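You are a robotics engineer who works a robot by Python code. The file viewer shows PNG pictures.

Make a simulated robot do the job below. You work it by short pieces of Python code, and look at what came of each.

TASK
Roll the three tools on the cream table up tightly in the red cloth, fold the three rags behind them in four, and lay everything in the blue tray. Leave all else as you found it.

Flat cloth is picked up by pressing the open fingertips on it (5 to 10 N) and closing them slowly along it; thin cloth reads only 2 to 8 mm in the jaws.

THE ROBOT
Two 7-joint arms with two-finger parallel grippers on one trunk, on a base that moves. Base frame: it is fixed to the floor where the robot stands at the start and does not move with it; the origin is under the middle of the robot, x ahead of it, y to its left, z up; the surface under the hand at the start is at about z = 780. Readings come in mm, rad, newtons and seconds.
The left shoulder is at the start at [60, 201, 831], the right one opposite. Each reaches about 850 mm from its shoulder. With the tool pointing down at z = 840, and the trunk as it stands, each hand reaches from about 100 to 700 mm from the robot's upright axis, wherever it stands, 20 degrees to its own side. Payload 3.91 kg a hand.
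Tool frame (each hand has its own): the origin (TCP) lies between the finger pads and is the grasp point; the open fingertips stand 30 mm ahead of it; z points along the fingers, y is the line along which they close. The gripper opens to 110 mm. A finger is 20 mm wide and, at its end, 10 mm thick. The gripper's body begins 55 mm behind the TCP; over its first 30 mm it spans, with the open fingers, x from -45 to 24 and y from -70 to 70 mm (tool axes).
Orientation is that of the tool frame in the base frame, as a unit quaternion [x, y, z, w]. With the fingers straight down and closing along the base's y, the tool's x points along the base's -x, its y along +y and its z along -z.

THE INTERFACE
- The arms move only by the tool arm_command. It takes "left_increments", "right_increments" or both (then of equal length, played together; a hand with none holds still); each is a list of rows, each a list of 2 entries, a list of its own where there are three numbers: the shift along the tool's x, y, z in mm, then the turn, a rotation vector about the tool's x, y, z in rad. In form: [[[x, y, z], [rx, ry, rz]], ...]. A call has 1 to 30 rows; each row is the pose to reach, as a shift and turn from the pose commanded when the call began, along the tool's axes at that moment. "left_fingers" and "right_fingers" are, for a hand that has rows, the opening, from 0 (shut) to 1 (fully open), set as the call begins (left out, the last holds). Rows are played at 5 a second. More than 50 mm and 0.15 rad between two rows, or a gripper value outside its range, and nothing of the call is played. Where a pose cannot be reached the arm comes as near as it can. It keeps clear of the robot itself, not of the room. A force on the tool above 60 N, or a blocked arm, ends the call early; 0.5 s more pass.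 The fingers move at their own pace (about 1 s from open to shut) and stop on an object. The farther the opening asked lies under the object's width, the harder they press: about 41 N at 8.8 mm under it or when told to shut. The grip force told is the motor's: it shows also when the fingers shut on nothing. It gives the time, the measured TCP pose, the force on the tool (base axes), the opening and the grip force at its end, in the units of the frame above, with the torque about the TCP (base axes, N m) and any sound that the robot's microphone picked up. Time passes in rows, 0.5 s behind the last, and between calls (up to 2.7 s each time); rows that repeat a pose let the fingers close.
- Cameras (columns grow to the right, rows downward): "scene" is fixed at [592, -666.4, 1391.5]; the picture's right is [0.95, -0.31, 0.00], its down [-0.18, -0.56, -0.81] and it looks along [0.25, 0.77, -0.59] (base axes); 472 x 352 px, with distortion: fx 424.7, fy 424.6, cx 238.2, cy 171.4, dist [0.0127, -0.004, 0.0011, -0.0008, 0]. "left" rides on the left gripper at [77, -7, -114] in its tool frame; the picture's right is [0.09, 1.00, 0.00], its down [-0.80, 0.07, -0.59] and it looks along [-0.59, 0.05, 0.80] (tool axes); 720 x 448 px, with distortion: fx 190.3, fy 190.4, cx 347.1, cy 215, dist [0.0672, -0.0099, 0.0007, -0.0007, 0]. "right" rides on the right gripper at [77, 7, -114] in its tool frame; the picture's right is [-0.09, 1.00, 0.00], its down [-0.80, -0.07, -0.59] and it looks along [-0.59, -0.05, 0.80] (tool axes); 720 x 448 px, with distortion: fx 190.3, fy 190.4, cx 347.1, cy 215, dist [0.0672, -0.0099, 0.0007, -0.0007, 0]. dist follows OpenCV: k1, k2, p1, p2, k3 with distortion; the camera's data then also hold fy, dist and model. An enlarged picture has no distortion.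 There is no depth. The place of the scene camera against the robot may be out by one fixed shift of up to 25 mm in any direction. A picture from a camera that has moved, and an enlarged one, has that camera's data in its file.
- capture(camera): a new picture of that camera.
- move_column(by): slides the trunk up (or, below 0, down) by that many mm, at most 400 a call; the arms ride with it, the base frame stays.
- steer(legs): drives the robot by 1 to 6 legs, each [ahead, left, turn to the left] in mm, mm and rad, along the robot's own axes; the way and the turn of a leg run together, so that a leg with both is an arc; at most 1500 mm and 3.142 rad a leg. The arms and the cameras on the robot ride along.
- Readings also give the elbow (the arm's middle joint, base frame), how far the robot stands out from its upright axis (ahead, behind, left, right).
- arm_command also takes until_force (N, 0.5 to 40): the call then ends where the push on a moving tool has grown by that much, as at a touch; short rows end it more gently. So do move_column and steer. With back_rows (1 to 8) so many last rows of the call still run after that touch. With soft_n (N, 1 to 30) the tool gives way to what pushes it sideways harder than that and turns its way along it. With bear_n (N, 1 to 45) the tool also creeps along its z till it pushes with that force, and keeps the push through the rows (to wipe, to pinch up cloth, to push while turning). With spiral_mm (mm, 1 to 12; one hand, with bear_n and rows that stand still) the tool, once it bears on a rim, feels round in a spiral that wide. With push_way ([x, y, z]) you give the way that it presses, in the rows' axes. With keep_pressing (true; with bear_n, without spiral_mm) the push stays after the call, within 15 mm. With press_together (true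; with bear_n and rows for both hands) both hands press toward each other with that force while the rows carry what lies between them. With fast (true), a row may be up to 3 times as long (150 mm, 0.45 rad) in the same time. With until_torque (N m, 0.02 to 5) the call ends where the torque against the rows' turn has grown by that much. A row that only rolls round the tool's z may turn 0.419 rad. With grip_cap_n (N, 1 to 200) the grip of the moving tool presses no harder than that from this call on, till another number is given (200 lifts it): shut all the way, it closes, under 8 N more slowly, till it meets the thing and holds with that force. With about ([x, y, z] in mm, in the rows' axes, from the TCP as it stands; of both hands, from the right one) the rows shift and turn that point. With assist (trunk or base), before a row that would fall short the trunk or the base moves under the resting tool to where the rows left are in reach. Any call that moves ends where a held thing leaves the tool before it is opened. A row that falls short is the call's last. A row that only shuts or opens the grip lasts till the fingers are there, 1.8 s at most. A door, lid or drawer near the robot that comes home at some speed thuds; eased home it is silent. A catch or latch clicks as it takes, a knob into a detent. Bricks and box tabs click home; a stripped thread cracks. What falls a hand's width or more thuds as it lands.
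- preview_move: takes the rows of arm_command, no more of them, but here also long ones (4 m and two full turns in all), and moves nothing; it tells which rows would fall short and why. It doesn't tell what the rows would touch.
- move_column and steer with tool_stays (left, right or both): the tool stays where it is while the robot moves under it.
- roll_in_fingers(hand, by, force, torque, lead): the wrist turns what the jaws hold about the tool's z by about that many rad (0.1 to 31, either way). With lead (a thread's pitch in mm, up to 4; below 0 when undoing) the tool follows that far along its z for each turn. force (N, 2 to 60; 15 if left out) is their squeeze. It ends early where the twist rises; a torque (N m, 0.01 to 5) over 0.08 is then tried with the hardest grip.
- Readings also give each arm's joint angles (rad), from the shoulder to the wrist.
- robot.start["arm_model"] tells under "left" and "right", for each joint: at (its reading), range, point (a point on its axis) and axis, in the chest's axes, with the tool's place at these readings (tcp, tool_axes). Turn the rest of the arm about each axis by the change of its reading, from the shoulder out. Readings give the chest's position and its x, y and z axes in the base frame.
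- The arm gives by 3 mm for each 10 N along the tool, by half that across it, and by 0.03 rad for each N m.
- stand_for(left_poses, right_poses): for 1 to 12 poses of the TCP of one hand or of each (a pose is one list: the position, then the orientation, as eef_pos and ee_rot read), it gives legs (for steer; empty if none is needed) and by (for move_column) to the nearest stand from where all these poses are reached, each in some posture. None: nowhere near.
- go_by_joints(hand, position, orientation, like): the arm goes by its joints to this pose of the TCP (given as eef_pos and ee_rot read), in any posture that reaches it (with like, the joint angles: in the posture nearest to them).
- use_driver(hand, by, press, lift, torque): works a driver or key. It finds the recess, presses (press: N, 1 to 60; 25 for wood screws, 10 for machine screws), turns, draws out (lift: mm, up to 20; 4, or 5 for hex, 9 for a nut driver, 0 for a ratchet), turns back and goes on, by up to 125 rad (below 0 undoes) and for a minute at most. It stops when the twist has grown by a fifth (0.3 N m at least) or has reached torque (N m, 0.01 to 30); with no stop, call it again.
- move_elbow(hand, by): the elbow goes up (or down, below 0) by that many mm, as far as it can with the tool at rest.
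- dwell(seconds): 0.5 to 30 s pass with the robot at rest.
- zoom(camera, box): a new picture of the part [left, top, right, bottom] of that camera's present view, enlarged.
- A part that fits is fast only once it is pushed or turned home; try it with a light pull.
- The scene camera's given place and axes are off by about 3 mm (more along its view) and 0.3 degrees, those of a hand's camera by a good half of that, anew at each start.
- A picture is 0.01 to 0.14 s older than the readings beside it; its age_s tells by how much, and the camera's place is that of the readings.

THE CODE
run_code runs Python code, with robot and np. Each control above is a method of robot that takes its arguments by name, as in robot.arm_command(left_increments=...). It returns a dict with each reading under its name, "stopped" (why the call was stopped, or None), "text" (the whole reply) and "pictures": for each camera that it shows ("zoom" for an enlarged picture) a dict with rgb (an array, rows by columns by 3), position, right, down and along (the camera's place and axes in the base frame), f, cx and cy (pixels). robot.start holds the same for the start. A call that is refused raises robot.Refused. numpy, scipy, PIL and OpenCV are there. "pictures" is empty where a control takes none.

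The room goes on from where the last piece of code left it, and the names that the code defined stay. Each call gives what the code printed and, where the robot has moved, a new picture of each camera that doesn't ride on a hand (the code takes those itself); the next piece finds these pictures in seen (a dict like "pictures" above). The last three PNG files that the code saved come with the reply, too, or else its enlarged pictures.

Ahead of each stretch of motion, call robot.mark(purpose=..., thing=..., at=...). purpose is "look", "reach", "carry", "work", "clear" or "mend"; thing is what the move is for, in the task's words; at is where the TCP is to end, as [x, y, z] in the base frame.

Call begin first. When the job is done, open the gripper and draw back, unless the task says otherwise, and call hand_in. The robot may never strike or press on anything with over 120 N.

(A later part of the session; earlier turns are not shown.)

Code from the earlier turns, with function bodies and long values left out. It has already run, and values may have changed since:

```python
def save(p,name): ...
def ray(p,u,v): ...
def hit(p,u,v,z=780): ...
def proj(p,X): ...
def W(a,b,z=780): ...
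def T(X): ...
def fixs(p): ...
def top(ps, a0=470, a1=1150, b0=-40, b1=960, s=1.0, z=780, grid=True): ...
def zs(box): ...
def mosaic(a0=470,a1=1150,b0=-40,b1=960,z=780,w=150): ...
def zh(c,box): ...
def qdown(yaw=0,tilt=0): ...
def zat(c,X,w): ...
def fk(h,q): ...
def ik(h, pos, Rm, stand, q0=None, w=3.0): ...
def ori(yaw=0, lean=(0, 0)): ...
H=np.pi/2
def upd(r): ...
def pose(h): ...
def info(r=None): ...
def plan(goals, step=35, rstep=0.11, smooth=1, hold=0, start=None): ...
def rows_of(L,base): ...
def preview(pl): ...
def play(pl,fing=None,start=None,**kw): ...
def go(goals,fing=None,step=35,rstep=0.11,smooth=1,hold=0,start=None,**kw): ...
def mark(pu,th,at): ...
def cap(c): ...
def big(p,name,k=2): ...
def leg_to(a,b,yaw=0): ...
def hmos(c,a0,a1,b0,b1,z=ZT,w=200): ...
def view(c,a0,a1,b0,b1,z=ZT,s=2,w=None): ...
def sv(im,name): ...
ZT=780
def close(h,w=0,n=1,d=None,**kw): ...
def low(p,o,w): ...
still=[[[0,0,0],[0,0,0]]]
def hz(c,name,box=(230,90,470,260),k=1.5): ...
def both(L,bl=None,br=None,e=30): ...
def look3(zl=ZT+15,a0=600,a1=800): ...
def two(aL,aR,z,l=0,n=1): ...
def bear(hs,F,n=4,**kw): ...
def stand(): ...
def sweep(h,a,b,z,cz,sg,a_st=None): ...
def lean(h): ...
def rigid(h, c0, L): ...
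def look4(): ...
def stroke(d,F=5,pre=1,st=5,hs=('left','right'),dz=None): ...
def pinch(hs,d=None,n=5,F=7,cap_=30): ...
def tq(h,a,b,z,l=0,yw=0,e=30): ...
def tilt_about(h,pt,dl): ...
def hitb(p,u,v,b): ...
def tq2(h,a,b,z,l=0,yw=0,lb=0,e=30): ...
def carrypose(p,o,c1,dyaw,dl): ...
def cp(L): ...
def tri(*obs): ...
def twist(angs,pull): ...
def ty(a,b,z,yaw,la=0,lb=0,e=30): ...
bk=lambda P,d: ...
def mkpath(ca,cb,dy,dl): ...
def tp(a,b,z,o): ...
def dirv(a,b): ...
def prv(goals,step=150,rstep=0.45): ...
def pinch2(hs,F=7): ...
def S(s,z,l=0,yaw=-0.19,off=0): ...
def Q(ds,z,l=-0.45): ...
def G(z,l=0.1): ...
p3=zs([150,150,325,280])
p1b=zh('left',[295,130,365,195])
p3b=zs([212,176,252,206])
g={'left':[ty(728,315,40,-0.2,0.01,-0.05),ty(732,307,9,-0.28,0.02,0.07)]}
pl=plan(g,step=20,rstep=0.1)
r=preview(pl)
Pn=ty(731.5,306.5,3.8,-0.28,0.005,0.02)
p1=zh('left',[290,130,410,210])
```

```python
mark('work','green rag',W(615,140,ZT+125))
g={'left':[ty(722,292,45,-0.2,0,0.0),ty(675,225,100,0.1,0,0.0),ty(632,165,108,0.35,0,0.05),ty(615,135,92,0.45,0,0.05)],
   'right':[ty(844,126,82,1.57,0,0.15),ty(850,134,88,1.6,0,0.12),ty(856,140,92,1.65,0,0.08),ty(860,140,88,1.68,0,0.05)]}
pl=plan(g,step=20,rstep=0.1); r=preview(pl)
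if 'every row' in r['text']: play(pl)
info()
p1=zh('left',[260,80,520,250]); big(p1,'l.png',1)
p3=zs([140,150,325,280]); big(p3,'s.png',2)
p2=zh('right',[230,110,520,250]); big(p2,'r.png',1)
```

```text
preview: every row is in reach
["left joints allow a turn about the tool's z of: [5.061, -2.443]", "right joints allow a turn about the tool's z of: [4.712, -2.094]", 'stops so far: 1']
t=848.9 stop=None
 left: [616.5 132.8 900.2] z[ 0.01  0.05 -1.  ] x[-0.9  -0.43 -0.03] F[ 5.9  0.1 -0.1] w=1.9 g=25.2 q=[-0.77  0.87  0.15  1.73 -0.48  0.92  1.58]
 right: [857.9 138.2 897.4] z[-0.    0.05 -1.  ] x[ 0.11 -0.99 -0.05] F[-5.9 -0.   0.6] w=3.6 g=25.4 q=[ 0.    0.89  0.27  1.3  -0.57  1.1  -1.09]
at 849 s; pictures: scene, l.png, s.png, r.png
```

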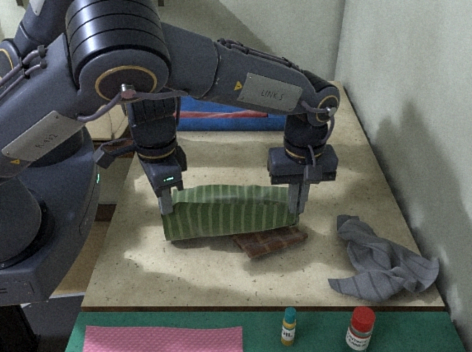

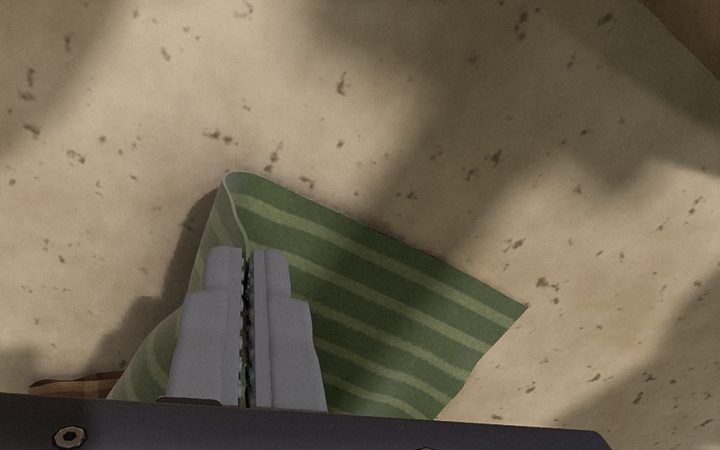

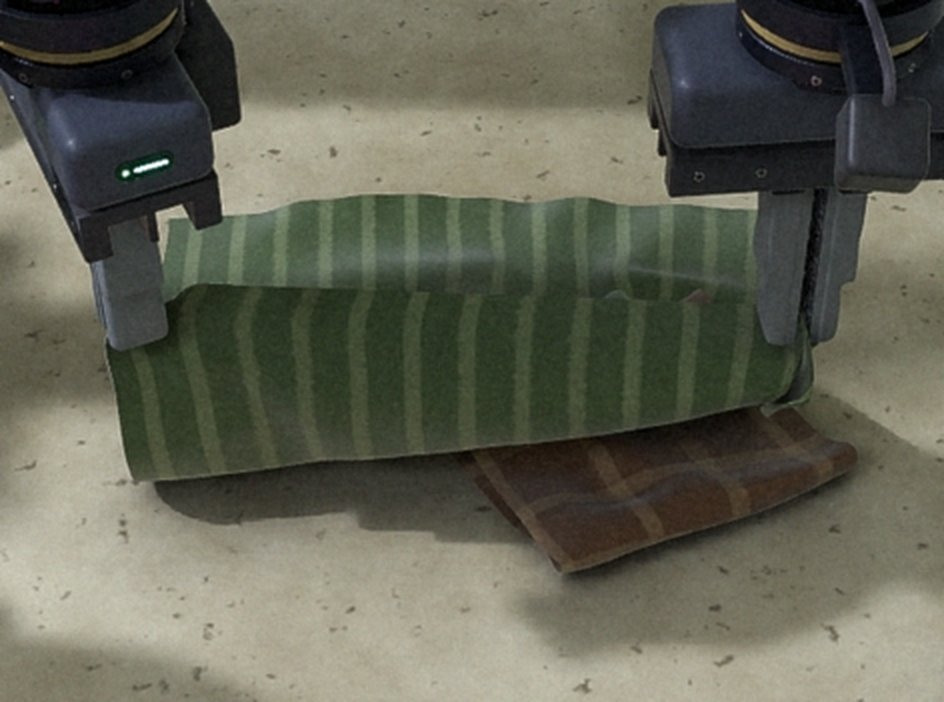

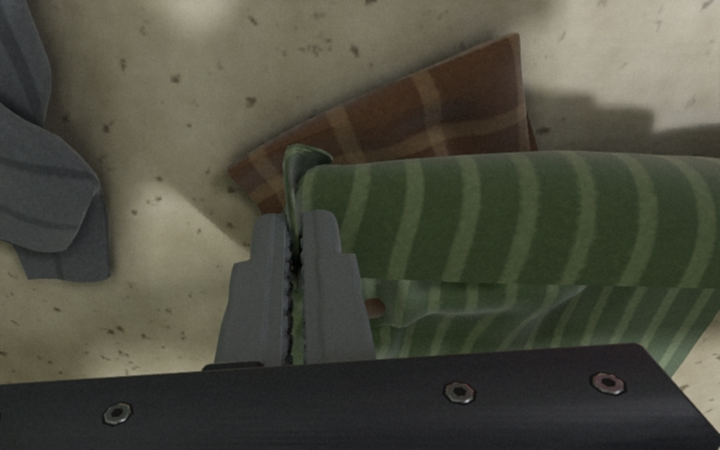

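```python
print(T(hit(p1,528,305,782)).round(), T(hit(p1,435,415,782)).round(), T(hit(p3,168/2,220/2,782)).round(), T(hit(p3,755/2,210/2,784)).round())
g={'left':[ty(617,160,88,0.45,0,-0.25),ty(617,200,80,0.45,0,-0.5),ty(617,240,62,0.45,0,-0.65)],
   'right':[ty(855,170,88,1.68,0,-0.25),ty(854,210,80,1.68,0,-0.5),ty(853,250,62,1.68,0,-0.65)]}
pl=plan(g,step=16,rstep=0.08); r=preview(pl)
if 'every row' in r['text']: play(pl)
info()
p1=zh('left',[230,80,490,250]); big(p1,'l.png',1)
p3=zs([140,150,325,280]); big(p3,'s.png',2)
p2=zh('right',[230,80,520,250]); big(p2,'r.png',1)
```

```text
[599. 303. 782.] [686. 317. 782.] [600. 308. 782.] [865. 313. 784.]
preview: every row is in reach
["left joints allow a turn about the tool's z of: [4.538, -3.491]", "right joints allow a turn about the tool's z of: [4.014, -2.094]", 'stops so far: 1']
t=852.4 stop=None
 left: [616.3 259.2 865.3] z[ 0.   -0.61 -0.79] x[-0.9  -0.35  0.26] F[4.4 0.5 0. ] w=1.9 g=24.9 q=[ 0.32  0.77  0.6   2.16 -0.3   0.34  0.77]
 right: [853.9 269.7 865.5] z[-0.   -0.61 -0.8 ] x[ 0.1  -0.79  0.6 ] F[-4.6 -2.  -1.2] w=3.4 g=24.2 q=[-0.5   1.51  0.01  0.53 -0.8   1.75 -0.9 ]
at 852 s; pictures: scene, l.png, s.png, r.png
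```

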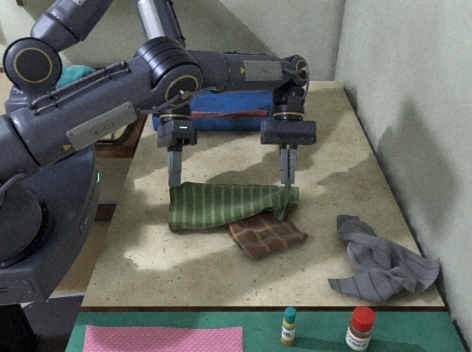

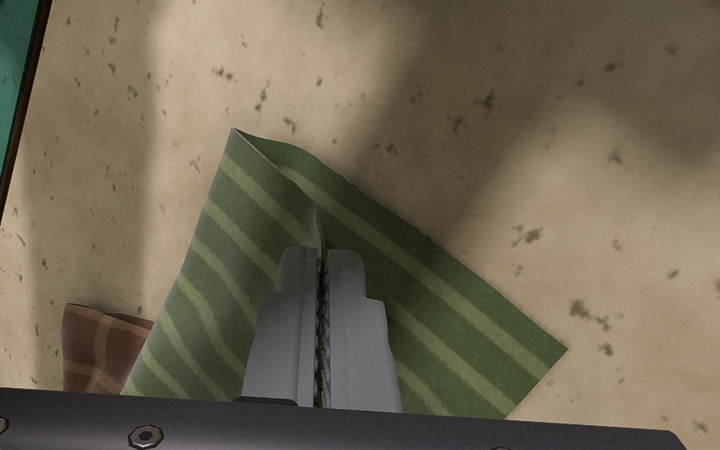

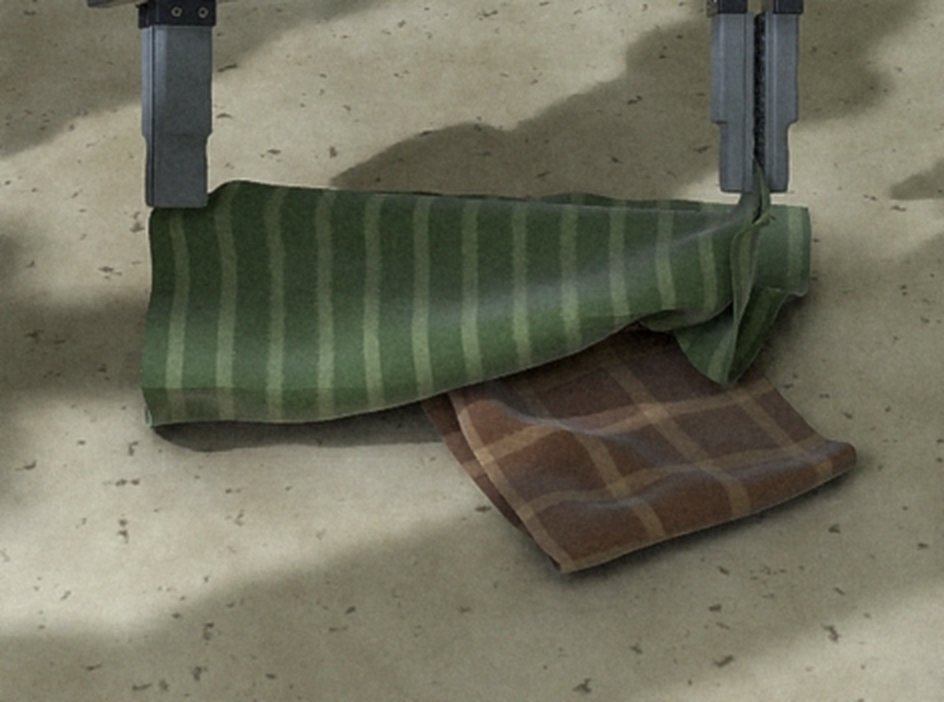

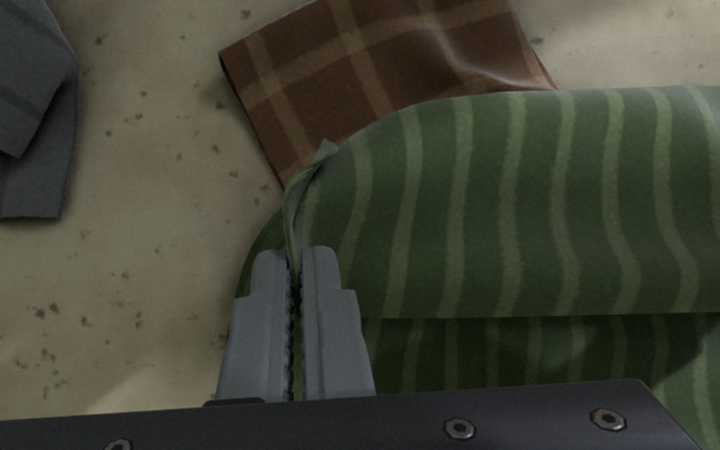

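```python
p3=zs([252,175,312,228]); big(p3,'s.png',2)
p2=zh('right',[300,115,400,200]); big(p2,'r.png',2)
print(T(hit(p1,567,349,782)).round(), T(hit(p1,233,128,786)).round())
```

```text
[599. 308. 782.] [622. 137. 786.]
at 852 s; pictures: s.png, r.png
```

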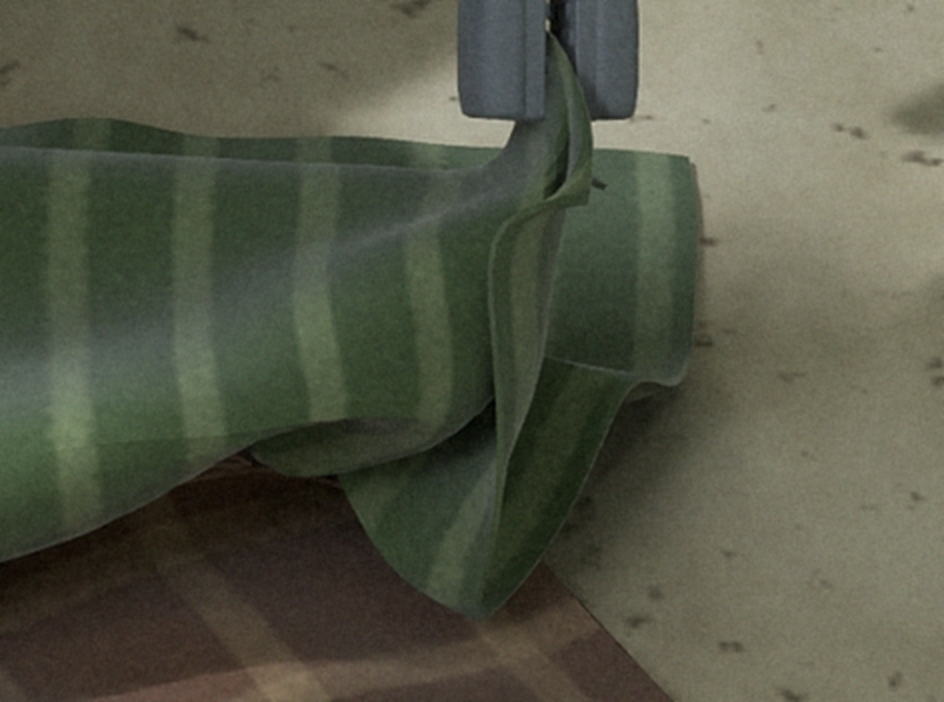

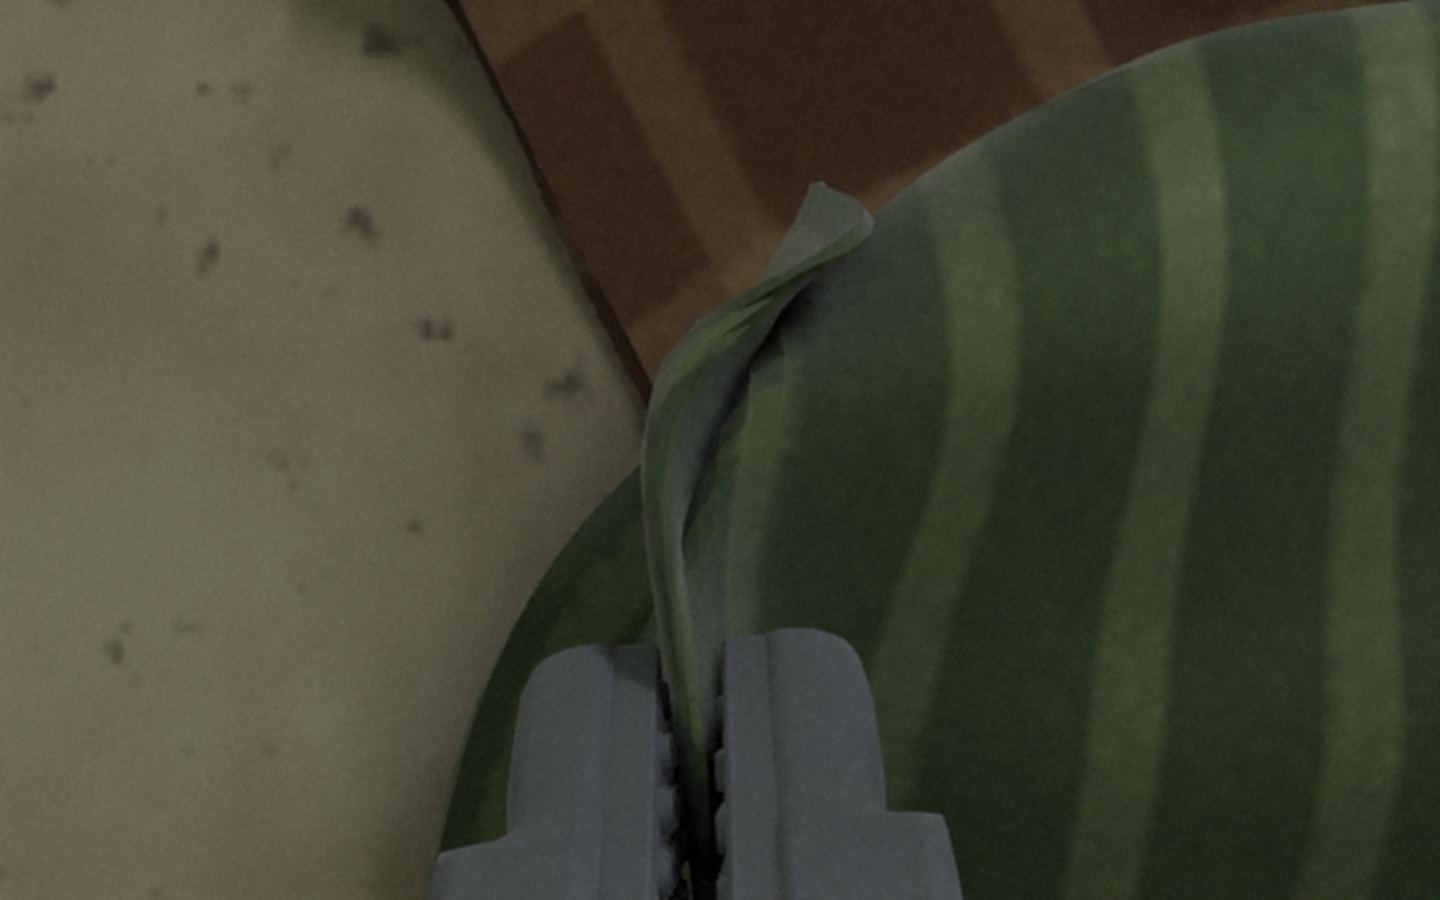

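```python
g={'left':[ty(614,272,42,0.45,0,-0.65),ty(611,300,16,0.45,0,-0.6)],
   'right':[ty(851,278,44,1.68,0,-0.5),ty(849,303,18,1.68,0,-0.35)]}
pl=plan(g,step=13,rstep=0.08); r=preview(pl); print(r['text'][:300])
if 'every row' in r['text']: play(pl)
info()
p1=zh('left',[200,60,460,230]); big(p1,'l.png',1)
p3=zs([150,160,315,270]); big(p3,'s.png',2)
p2=zh('right',[230,60,520,250]); big(p2,'r.png',1)
```

```text
preview: every row is in reach
every row is in reach
["left joints allow a turn about the tool's z of: [4.363, -3.665]", "right joints allow a turn about the tool's z of: [4.014, -2.269]", 'stops so far: 1']
t=854.3 stop=None
 left: [611.1 317.3 821.2] z[-0.   -0.56 -0.83] x[-0.9  -0.36  0.25] F[ 4.5  0.1 -0.1] w=1.9 g=25.1 q=[ 0.45  0.81  0.52  2.17 -0.38  0.35  0.64]
 right: [849.4 313.5 826.5] z[-0.   -0.35 -0.94] x[ 0.11 -0.93  0.35] F[-4.3 -0.9 -0.1] w=3.4 g=24.6 q=[-0.46  1.48  0.12  0.63 -0.7   1.5  -0.84]
at 854 s; pictures: scene, l.png, s.png, r.png
```

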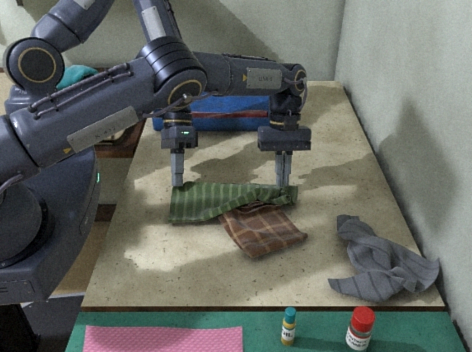

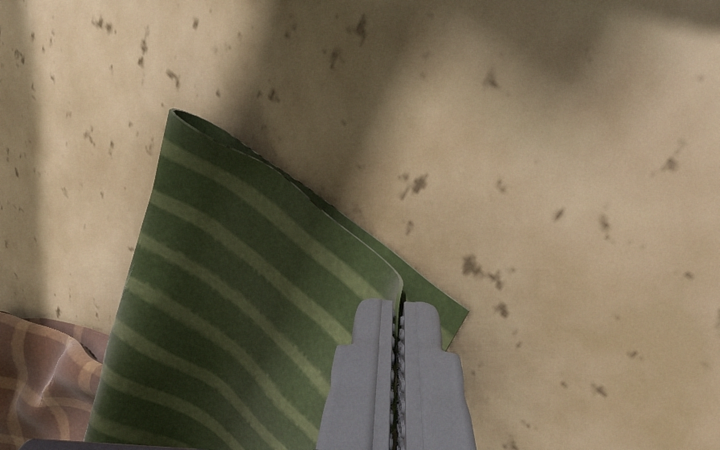

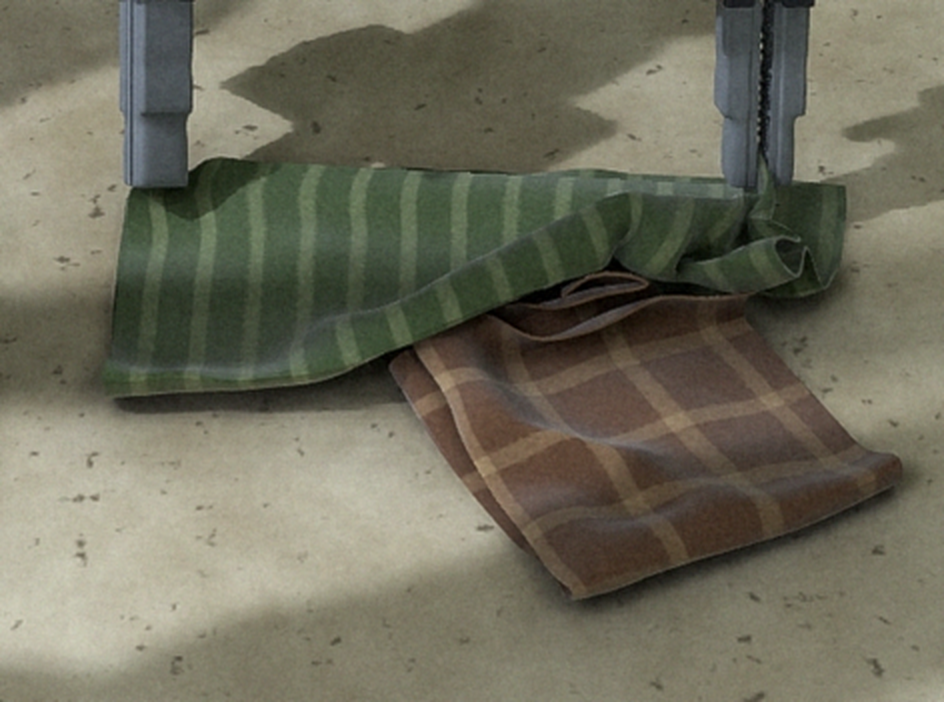

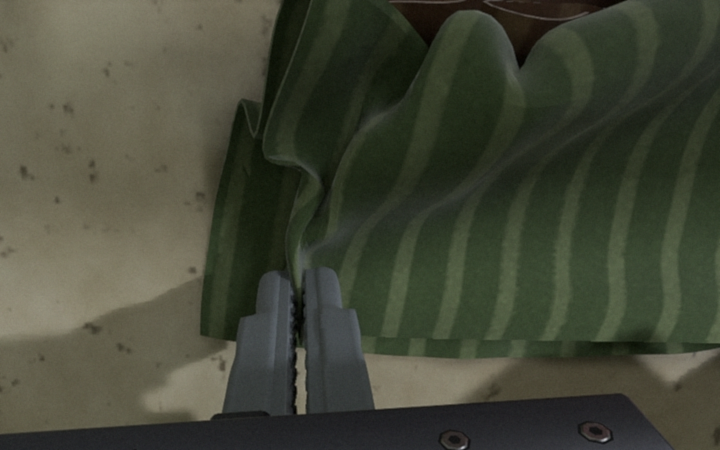

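```python
mark('clear','green rag',W(600,330,ZT+100))
g={'left':[ty(611,300,16,0.45,0,-0.6)+(2,),ty(606,312,16,0.45,0,-0.55),ty(598,328,19,0.45,0,-0.45),ty(600,325,70,0.3,0,-0.2)],
   'right':[ty(852,303,14,1.68,0,-0.35)+(2,),ty(858,305,16,1.68,0,-0.3),ty(856,305,45,1.68,0,-0.2),ty(845,255,85,1.68,0,0.0)]}
pl=plan(g,step=14,rstep=0.08); r=preview(pl)
if 'every row' in r['text']: play(pl,fing={'left':22,'right':28})
info()
p1=zh('left',[180,80,440,250]); big(p1,'l.png',1)
p3=zs([150,160,315,270]); big(p3,'s.png',2)
p2=zh('right',[230,60,520,250]); big(p2,'r.png',2)
```

```text
preview: every row is in reach
["left joints allow a turn about the tool's z of: [4.538, -3.665]", "right joints allow a turn about the tool's z of: [4.538, -2.269]", 'stops so far: 1']
t=857.9 stop=None
 left: [598.1 330.3 879.3] z[-0.01 -0.2  -0.98] x[-0.96 -0.29  0.06] F[-0.   0.4  0.4] w=21.8 g=0.1 q=[-0.04  0.52  0.28  2.21 -0.52  0.57  0.93]
 right: [845.2 254.1 895.1] z[ 0.01  0.   -1.  ] x[ 0.11 -0.99  0.  ] F[ 0.3 -0.1  0.4] w=27.9 g=0.1 q=[-0.24  1.04  0.24  1.15 -0.6   1.16 -0.89]
at 858 s; pictures: scene, l.png, s.png, r.png
```

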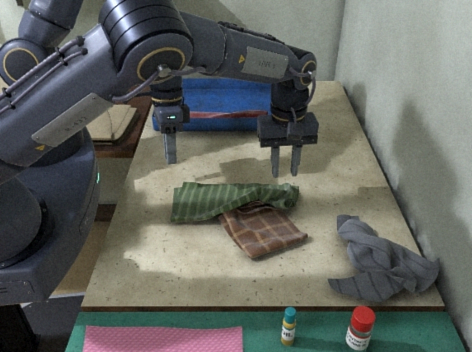

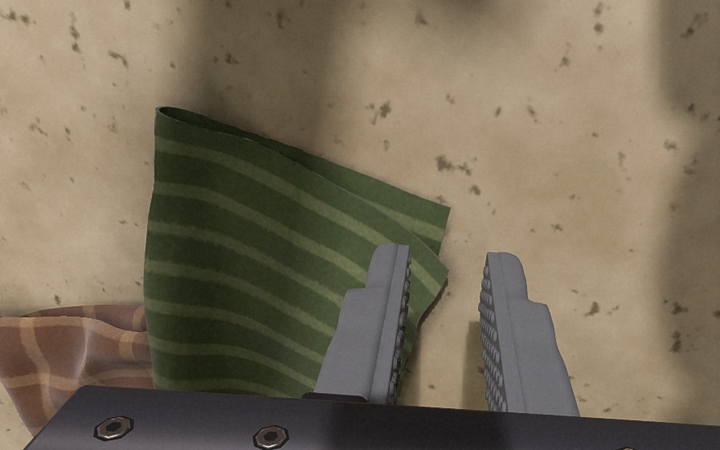

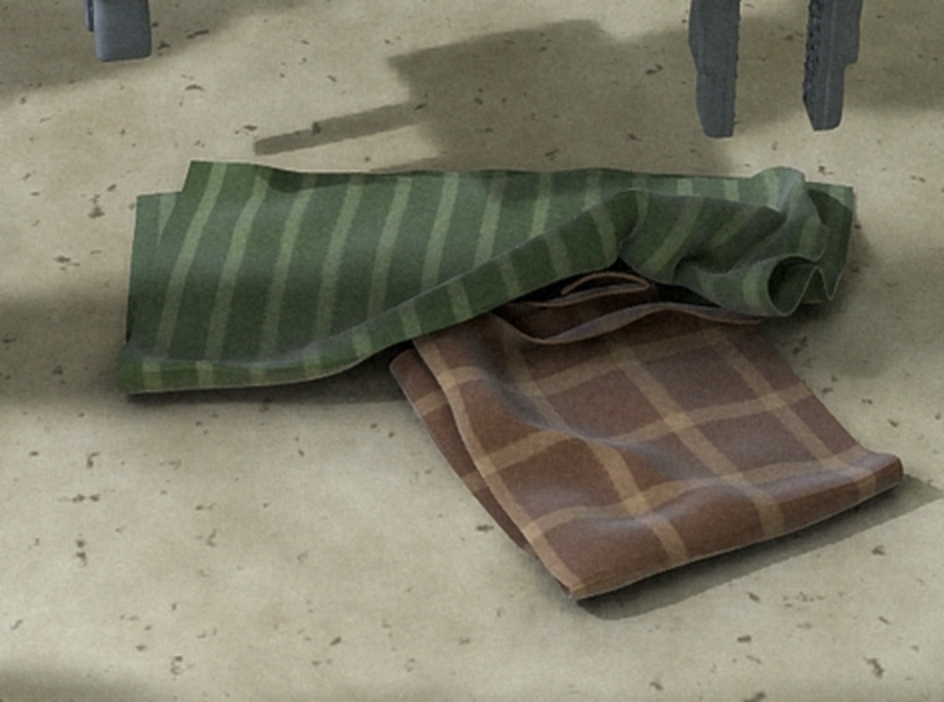

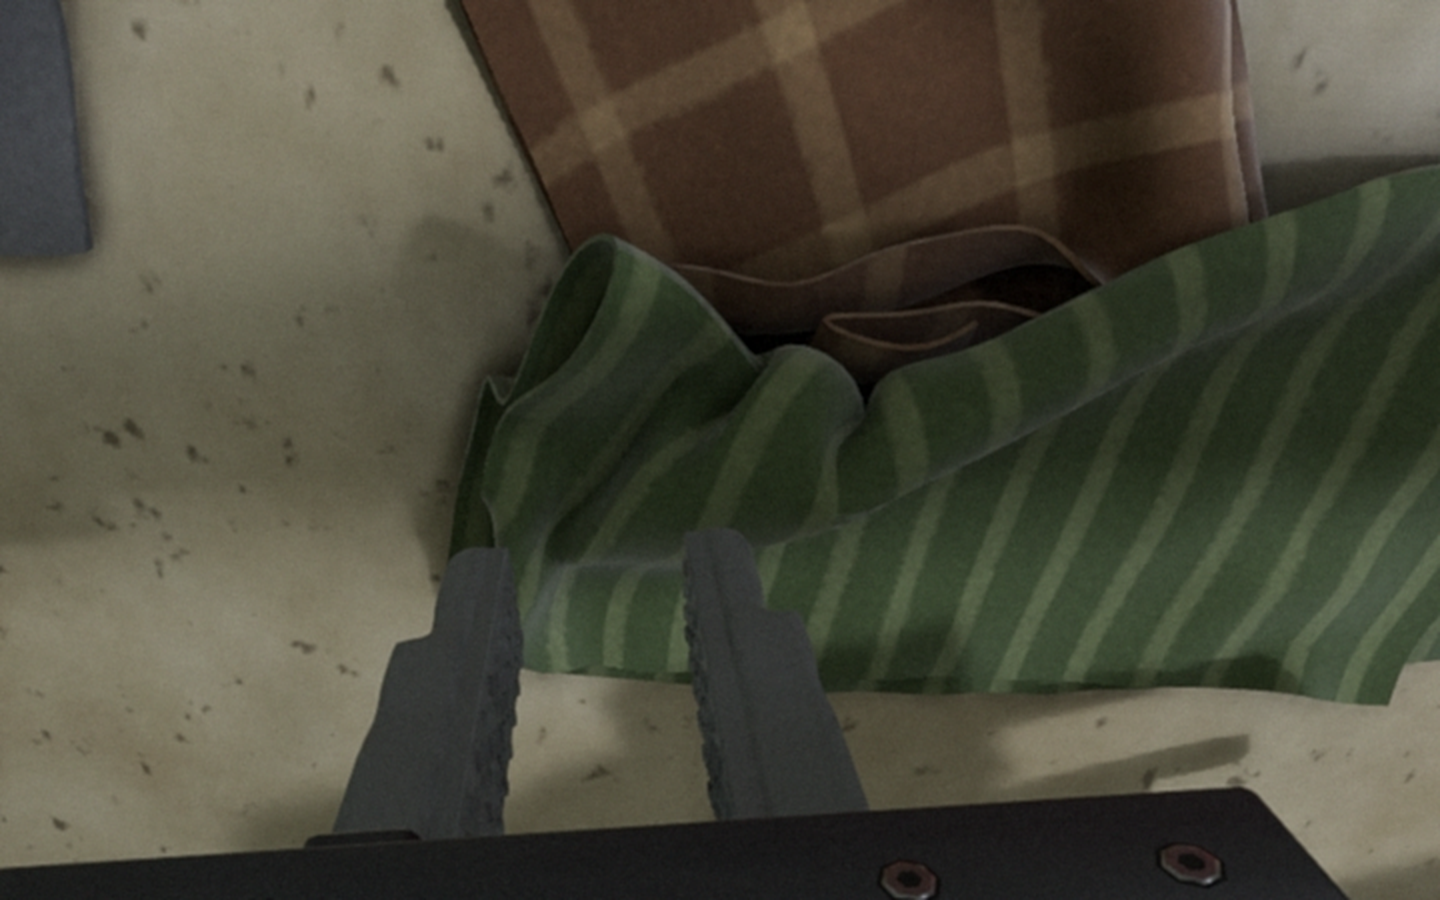

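```python
for uv,z in [((450,208),782),((447,272),788),((157,108),790),((300,165),786),((380,212),786),((152,200),790)]: print(T(hit(p1,*uv,z)).round())
print(tri((p1,447,272),(p3,191/2,162/2)), tri((p1,157,108),(p3,118/2,380/2)))
print('far',tri((p2,608/2,236/2),(p3,787/2,315/2)), T(hit(p3,852/2,187/2,782)), tri((p2,865/2,400/2),(p3,618/2,260/2)))
im=view('scene',570,930,60,350,z=790,s=3); sv(im,'l.png')
```

```text
[601. 310. 782.]
[625. 320. 788.]
[613. 184. 790.]
[610. 245. 786.]
[614. 283. 786.]
[654. 184. 790.]
(array([623.1, 320.2,  13.7]), array([0.4, 0.4])) (array([610.6, 188.3,  16.4]), array([0.6, 0.6]))
far (array([848.6, 205.5,  33. ]), array([3.1, 3.1])) [890.94766908 319.25026568 782.        ] (array([791.6, 234.7,  34.1]), array([0.3, 0.3]))
at 858 s; pictures: l.png
```

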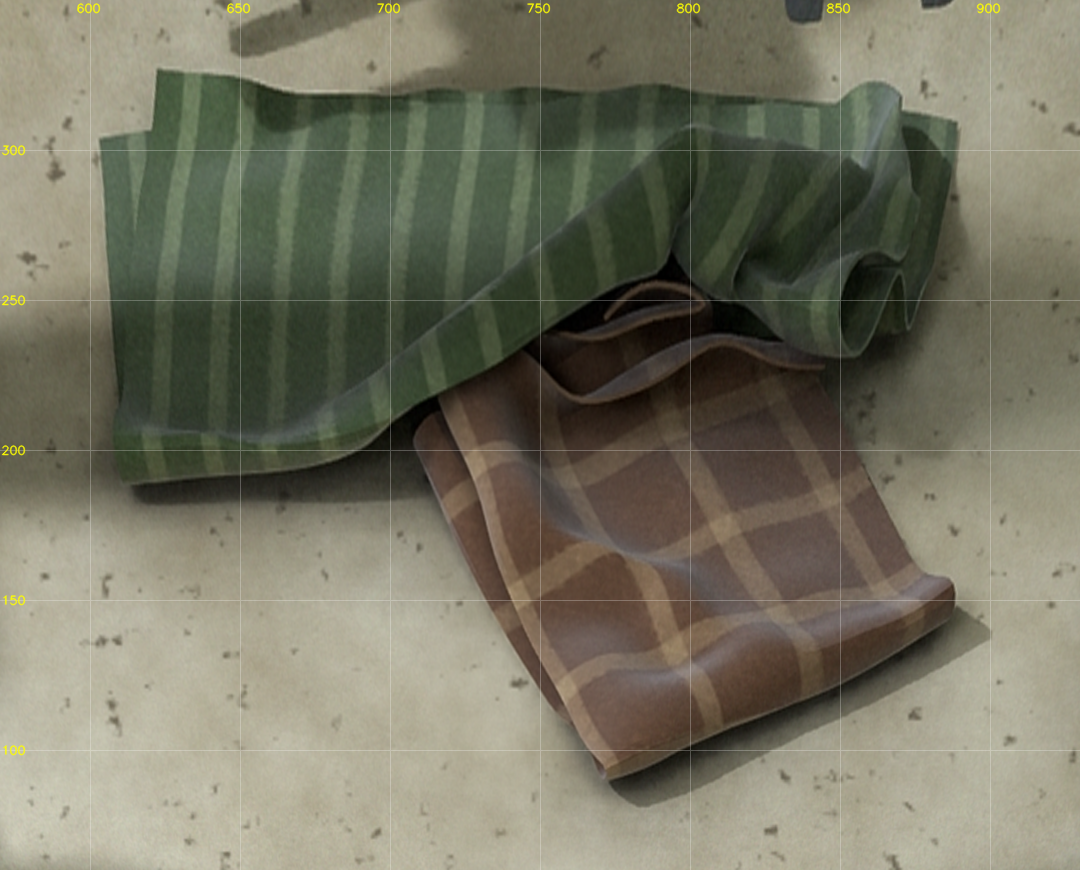

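```python
mark('reach','green rag',W(627,243,ZT+34))
yl=-H+0.06
g={'left':[ty(610,290,62,-0.6,0,-0.1),ty(624,250,35,yl+0.2,0,0),ty(627,243,6,yl,0,0)],
   'right':[ty(828,258,62,1.68,0,0.05),ty(822,258,38,1.68,0,0.1),ty(820,256,14,1.68,0,0.1)]}
pl=plan(g,step=14,rstep=0.13); r=preview(pl)
if 'every row' in r['text']:
    play(pl,fing={'left':46,'right':36})
    bear(['left','right'],7,n=4)
info()
p1=zh('left',[250,80,450,230]); big(p1,'l.png',1)
p2=zh('right',[230,60,520,250]); big(p2,'r.png',2)
```

```text
preview: every row is in reach
["left joints allow a turn about the tool's z of: [2.967, -4.887]", "right joints allow a turn about the tool's z of: [4.712, -2.443]", 'stops so far: 1']
t=863.0 stop=None
 left: [627.1 242.8 811.8] z[ 0.01  0.   -1.  ] x[-0.06  1.    0.  ] F[-0.8  0.9  8.2] w=45.8 g=0.1 q=[-0.18  0.97  0.46  1.98 -1.1   0.79 -0.14]
 right: [820.2 253.2 818.6] z[-0.01  0.1  -0.99] x[ 0.1  -0.99 -0.1 ] F[-0.1  0.3  1.9] w=35.9 g=0.1 q=[-0.16  1.1   0.24  1.32 -0.6   0.9  -0.86]
at 863 s; pictures: scene, l.png, r.png
```

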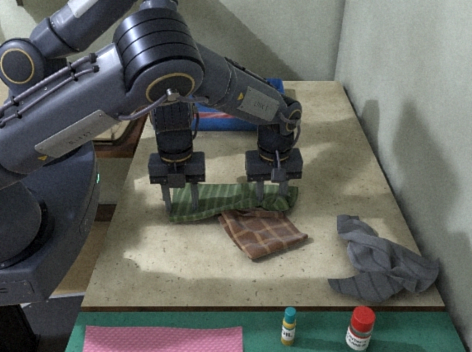

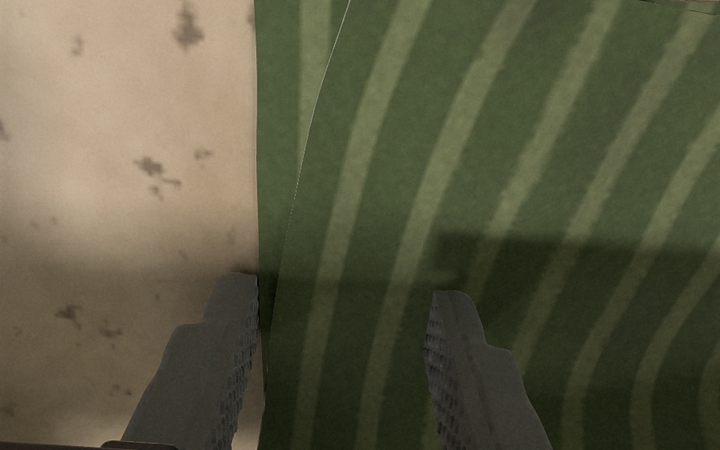

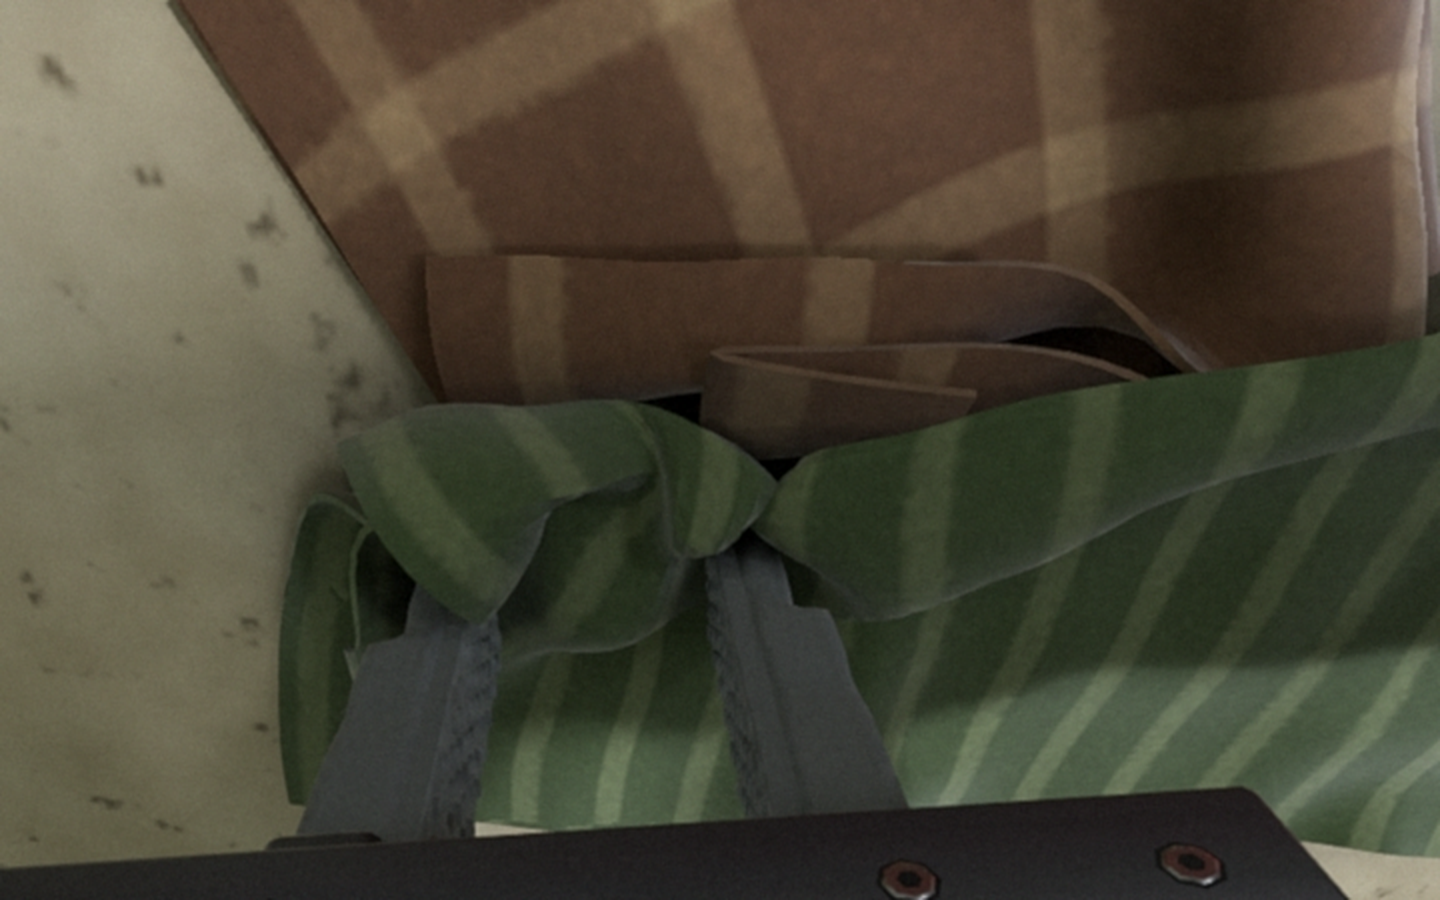

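```python
upd(robot.arm_command(left_increments=still*2,left_fingers=30/110,bear_n=7,grip_cap_n=30))
pinch(['left'],n=5,F=7,cap_=30)
mark('work','green rag',W(815,218,ZT+40))
go({'right':[ty(820,252,17,1.68,0,0.1),ty(817,232,18,1.68,0,0.1),ty(815,222,12,1.68,0,0.1)]},step=8)
bear(['right'],7,n=4,keep_pressing=True)
info()
p1=zh('left',[250,80,450,230]); big(p1,'l.png',1)
p2=zh('right',[230,60,520,250]); big(p2,'r.png',2)
p3=zs([150,160,315,270]); big(p3,'s.png',2)
```

```text
["right joints allow a turn about the tool's z of: [4.887, -2.269]", 'stops so far: 1']
t=870.6 stop=None
 left: [627.7 242.7 812.3] z[ 0.01  0.   -1.  ] x[-0.06  1.    0.  ] F[-0.2  0.5  5.4] w=4.4 g=24.8 q=[-0.18  0.96  0.46  1.98 -1.09  0.79 -0.15]
 right: [814.9 219.6 818. ] z[ 0.    0.1  -0.99] x[ 0.11 -0.99 -0.1 ] F[0.  0.  2.2] w=35.9 g=0.0 q=[-0.1   1.03  0.23  1.42 -0.61  0.84 -0.89]
at 871 s; pictures: scene, l.png, r.png, s.png
```

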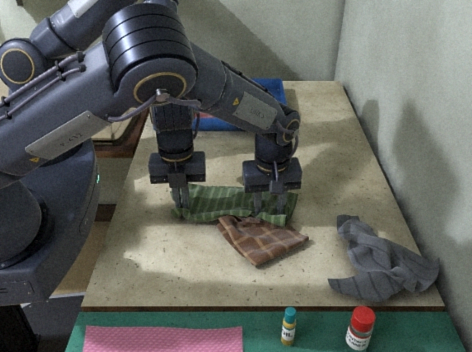

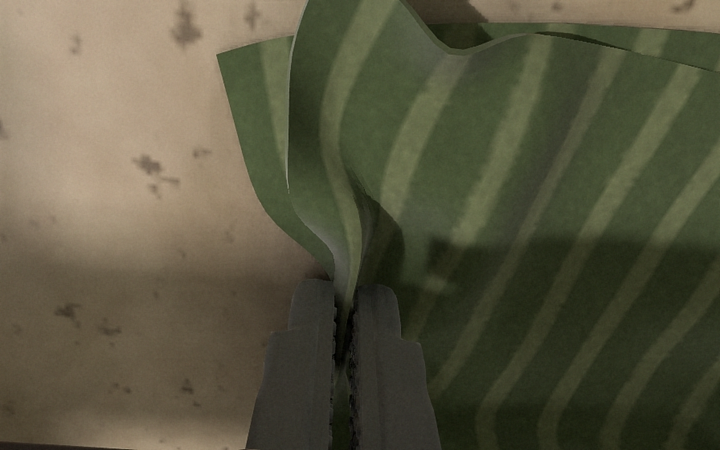

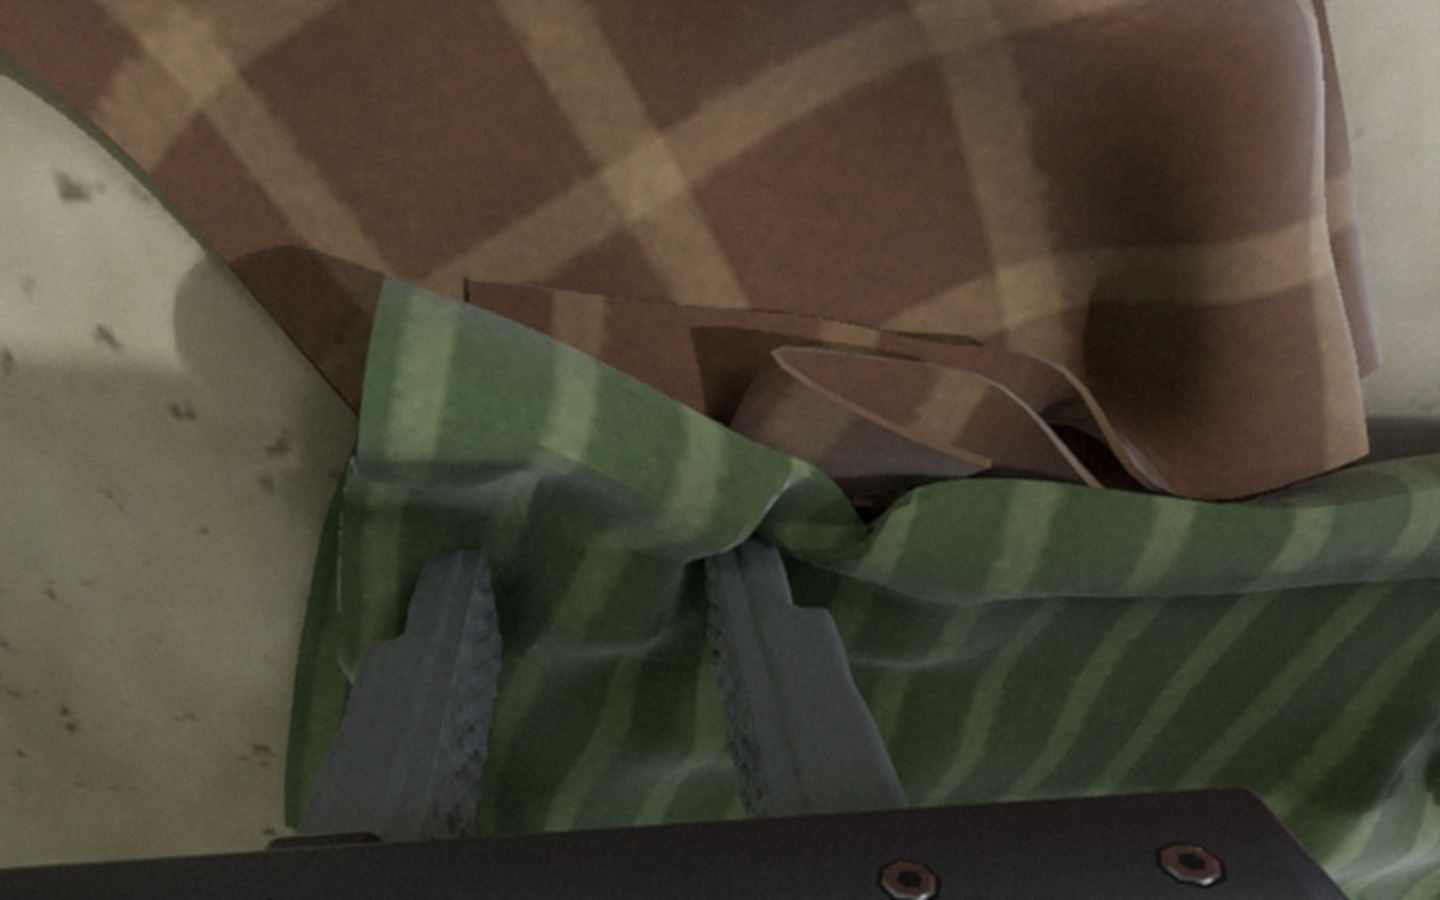

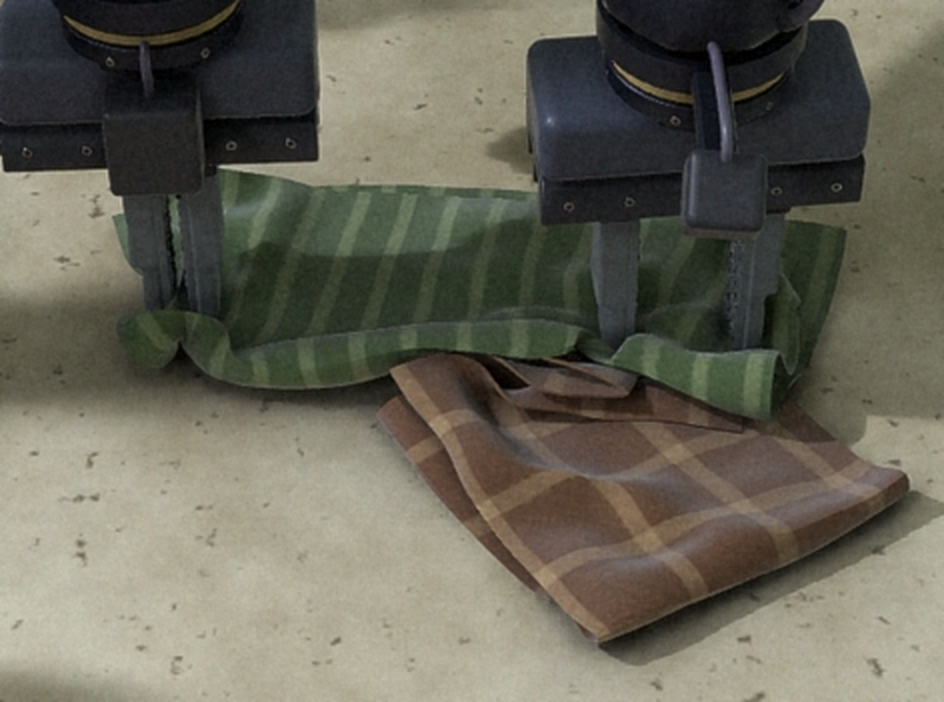

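```python
print(T(hit(p3,845/2,230/2,782)).round(), T(hit(p3,770/2,415/2,800)).round(), T(hit(p3,600/2,638/2,790)).round(), T(hit(p3,378/2,412/2,788)).round())
mark('work','green rag',W(740,236,ZT+140))
g={'left':[ty(633,243,30,yl,0.05,0),ty(655,242,65,yl,0.1,0),ty(695,239,98,yl-0.04,0.05,0),ty(742,235,112,yl-0.08,-0.1,0)],
   'right':[ty(815,215,55,1.68,0,0.15),ty(812,150,75,1.7,0,0.25),ty(800,85,80,1.75,0,0.3),ty(785,65,80,1.8,0,0.3)]}
pl=plan(g,step=22,rstep=0.1); r=preview(pl); print(r['text'][:300])
if 'every row' in r['text']: play(pl)
info()
p1=zh('left',[230,60,520,250]); big(p1,'l.png',2)
p2=zh('right',[200,100,520,250]); big(p2,'r.png',2)
```

```text
[885. 292. 782.] [843. 167. 800.] [781.  73. 790.] [705. 181. 788.]
preview: every row is in reach
every row is in reach
["left joints allow a turn about the tool's z of: [2.443, -4.887]", "right joints allow a turn about the tool's z of: [5.585, -1.92]", 'stops so far: 1']
t=875.1 stop=None
 left: [745.5 234.9 919.1] z[-0.1  -0.   -0.99] x[ 0.02  1.   -0.  ] F[ 0.  -0.1  0.3] w=4.4 g=24.9 q=[-0.15  0.99  0.61  1.41 -0.77  1.3  -0.71]
 right: [785.6  55.3 886.9] z[-0.    0.3  -0.96] x[ 0.23 -0.93 -0.29] F[0.3 0.8 1.2] w=35.9 g=0.1 q=[ 0.43  0.66  0.45  1.7  -0.44  0.84 -1.46]
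at 875 s; pictures: scene, l.png, r.png
```

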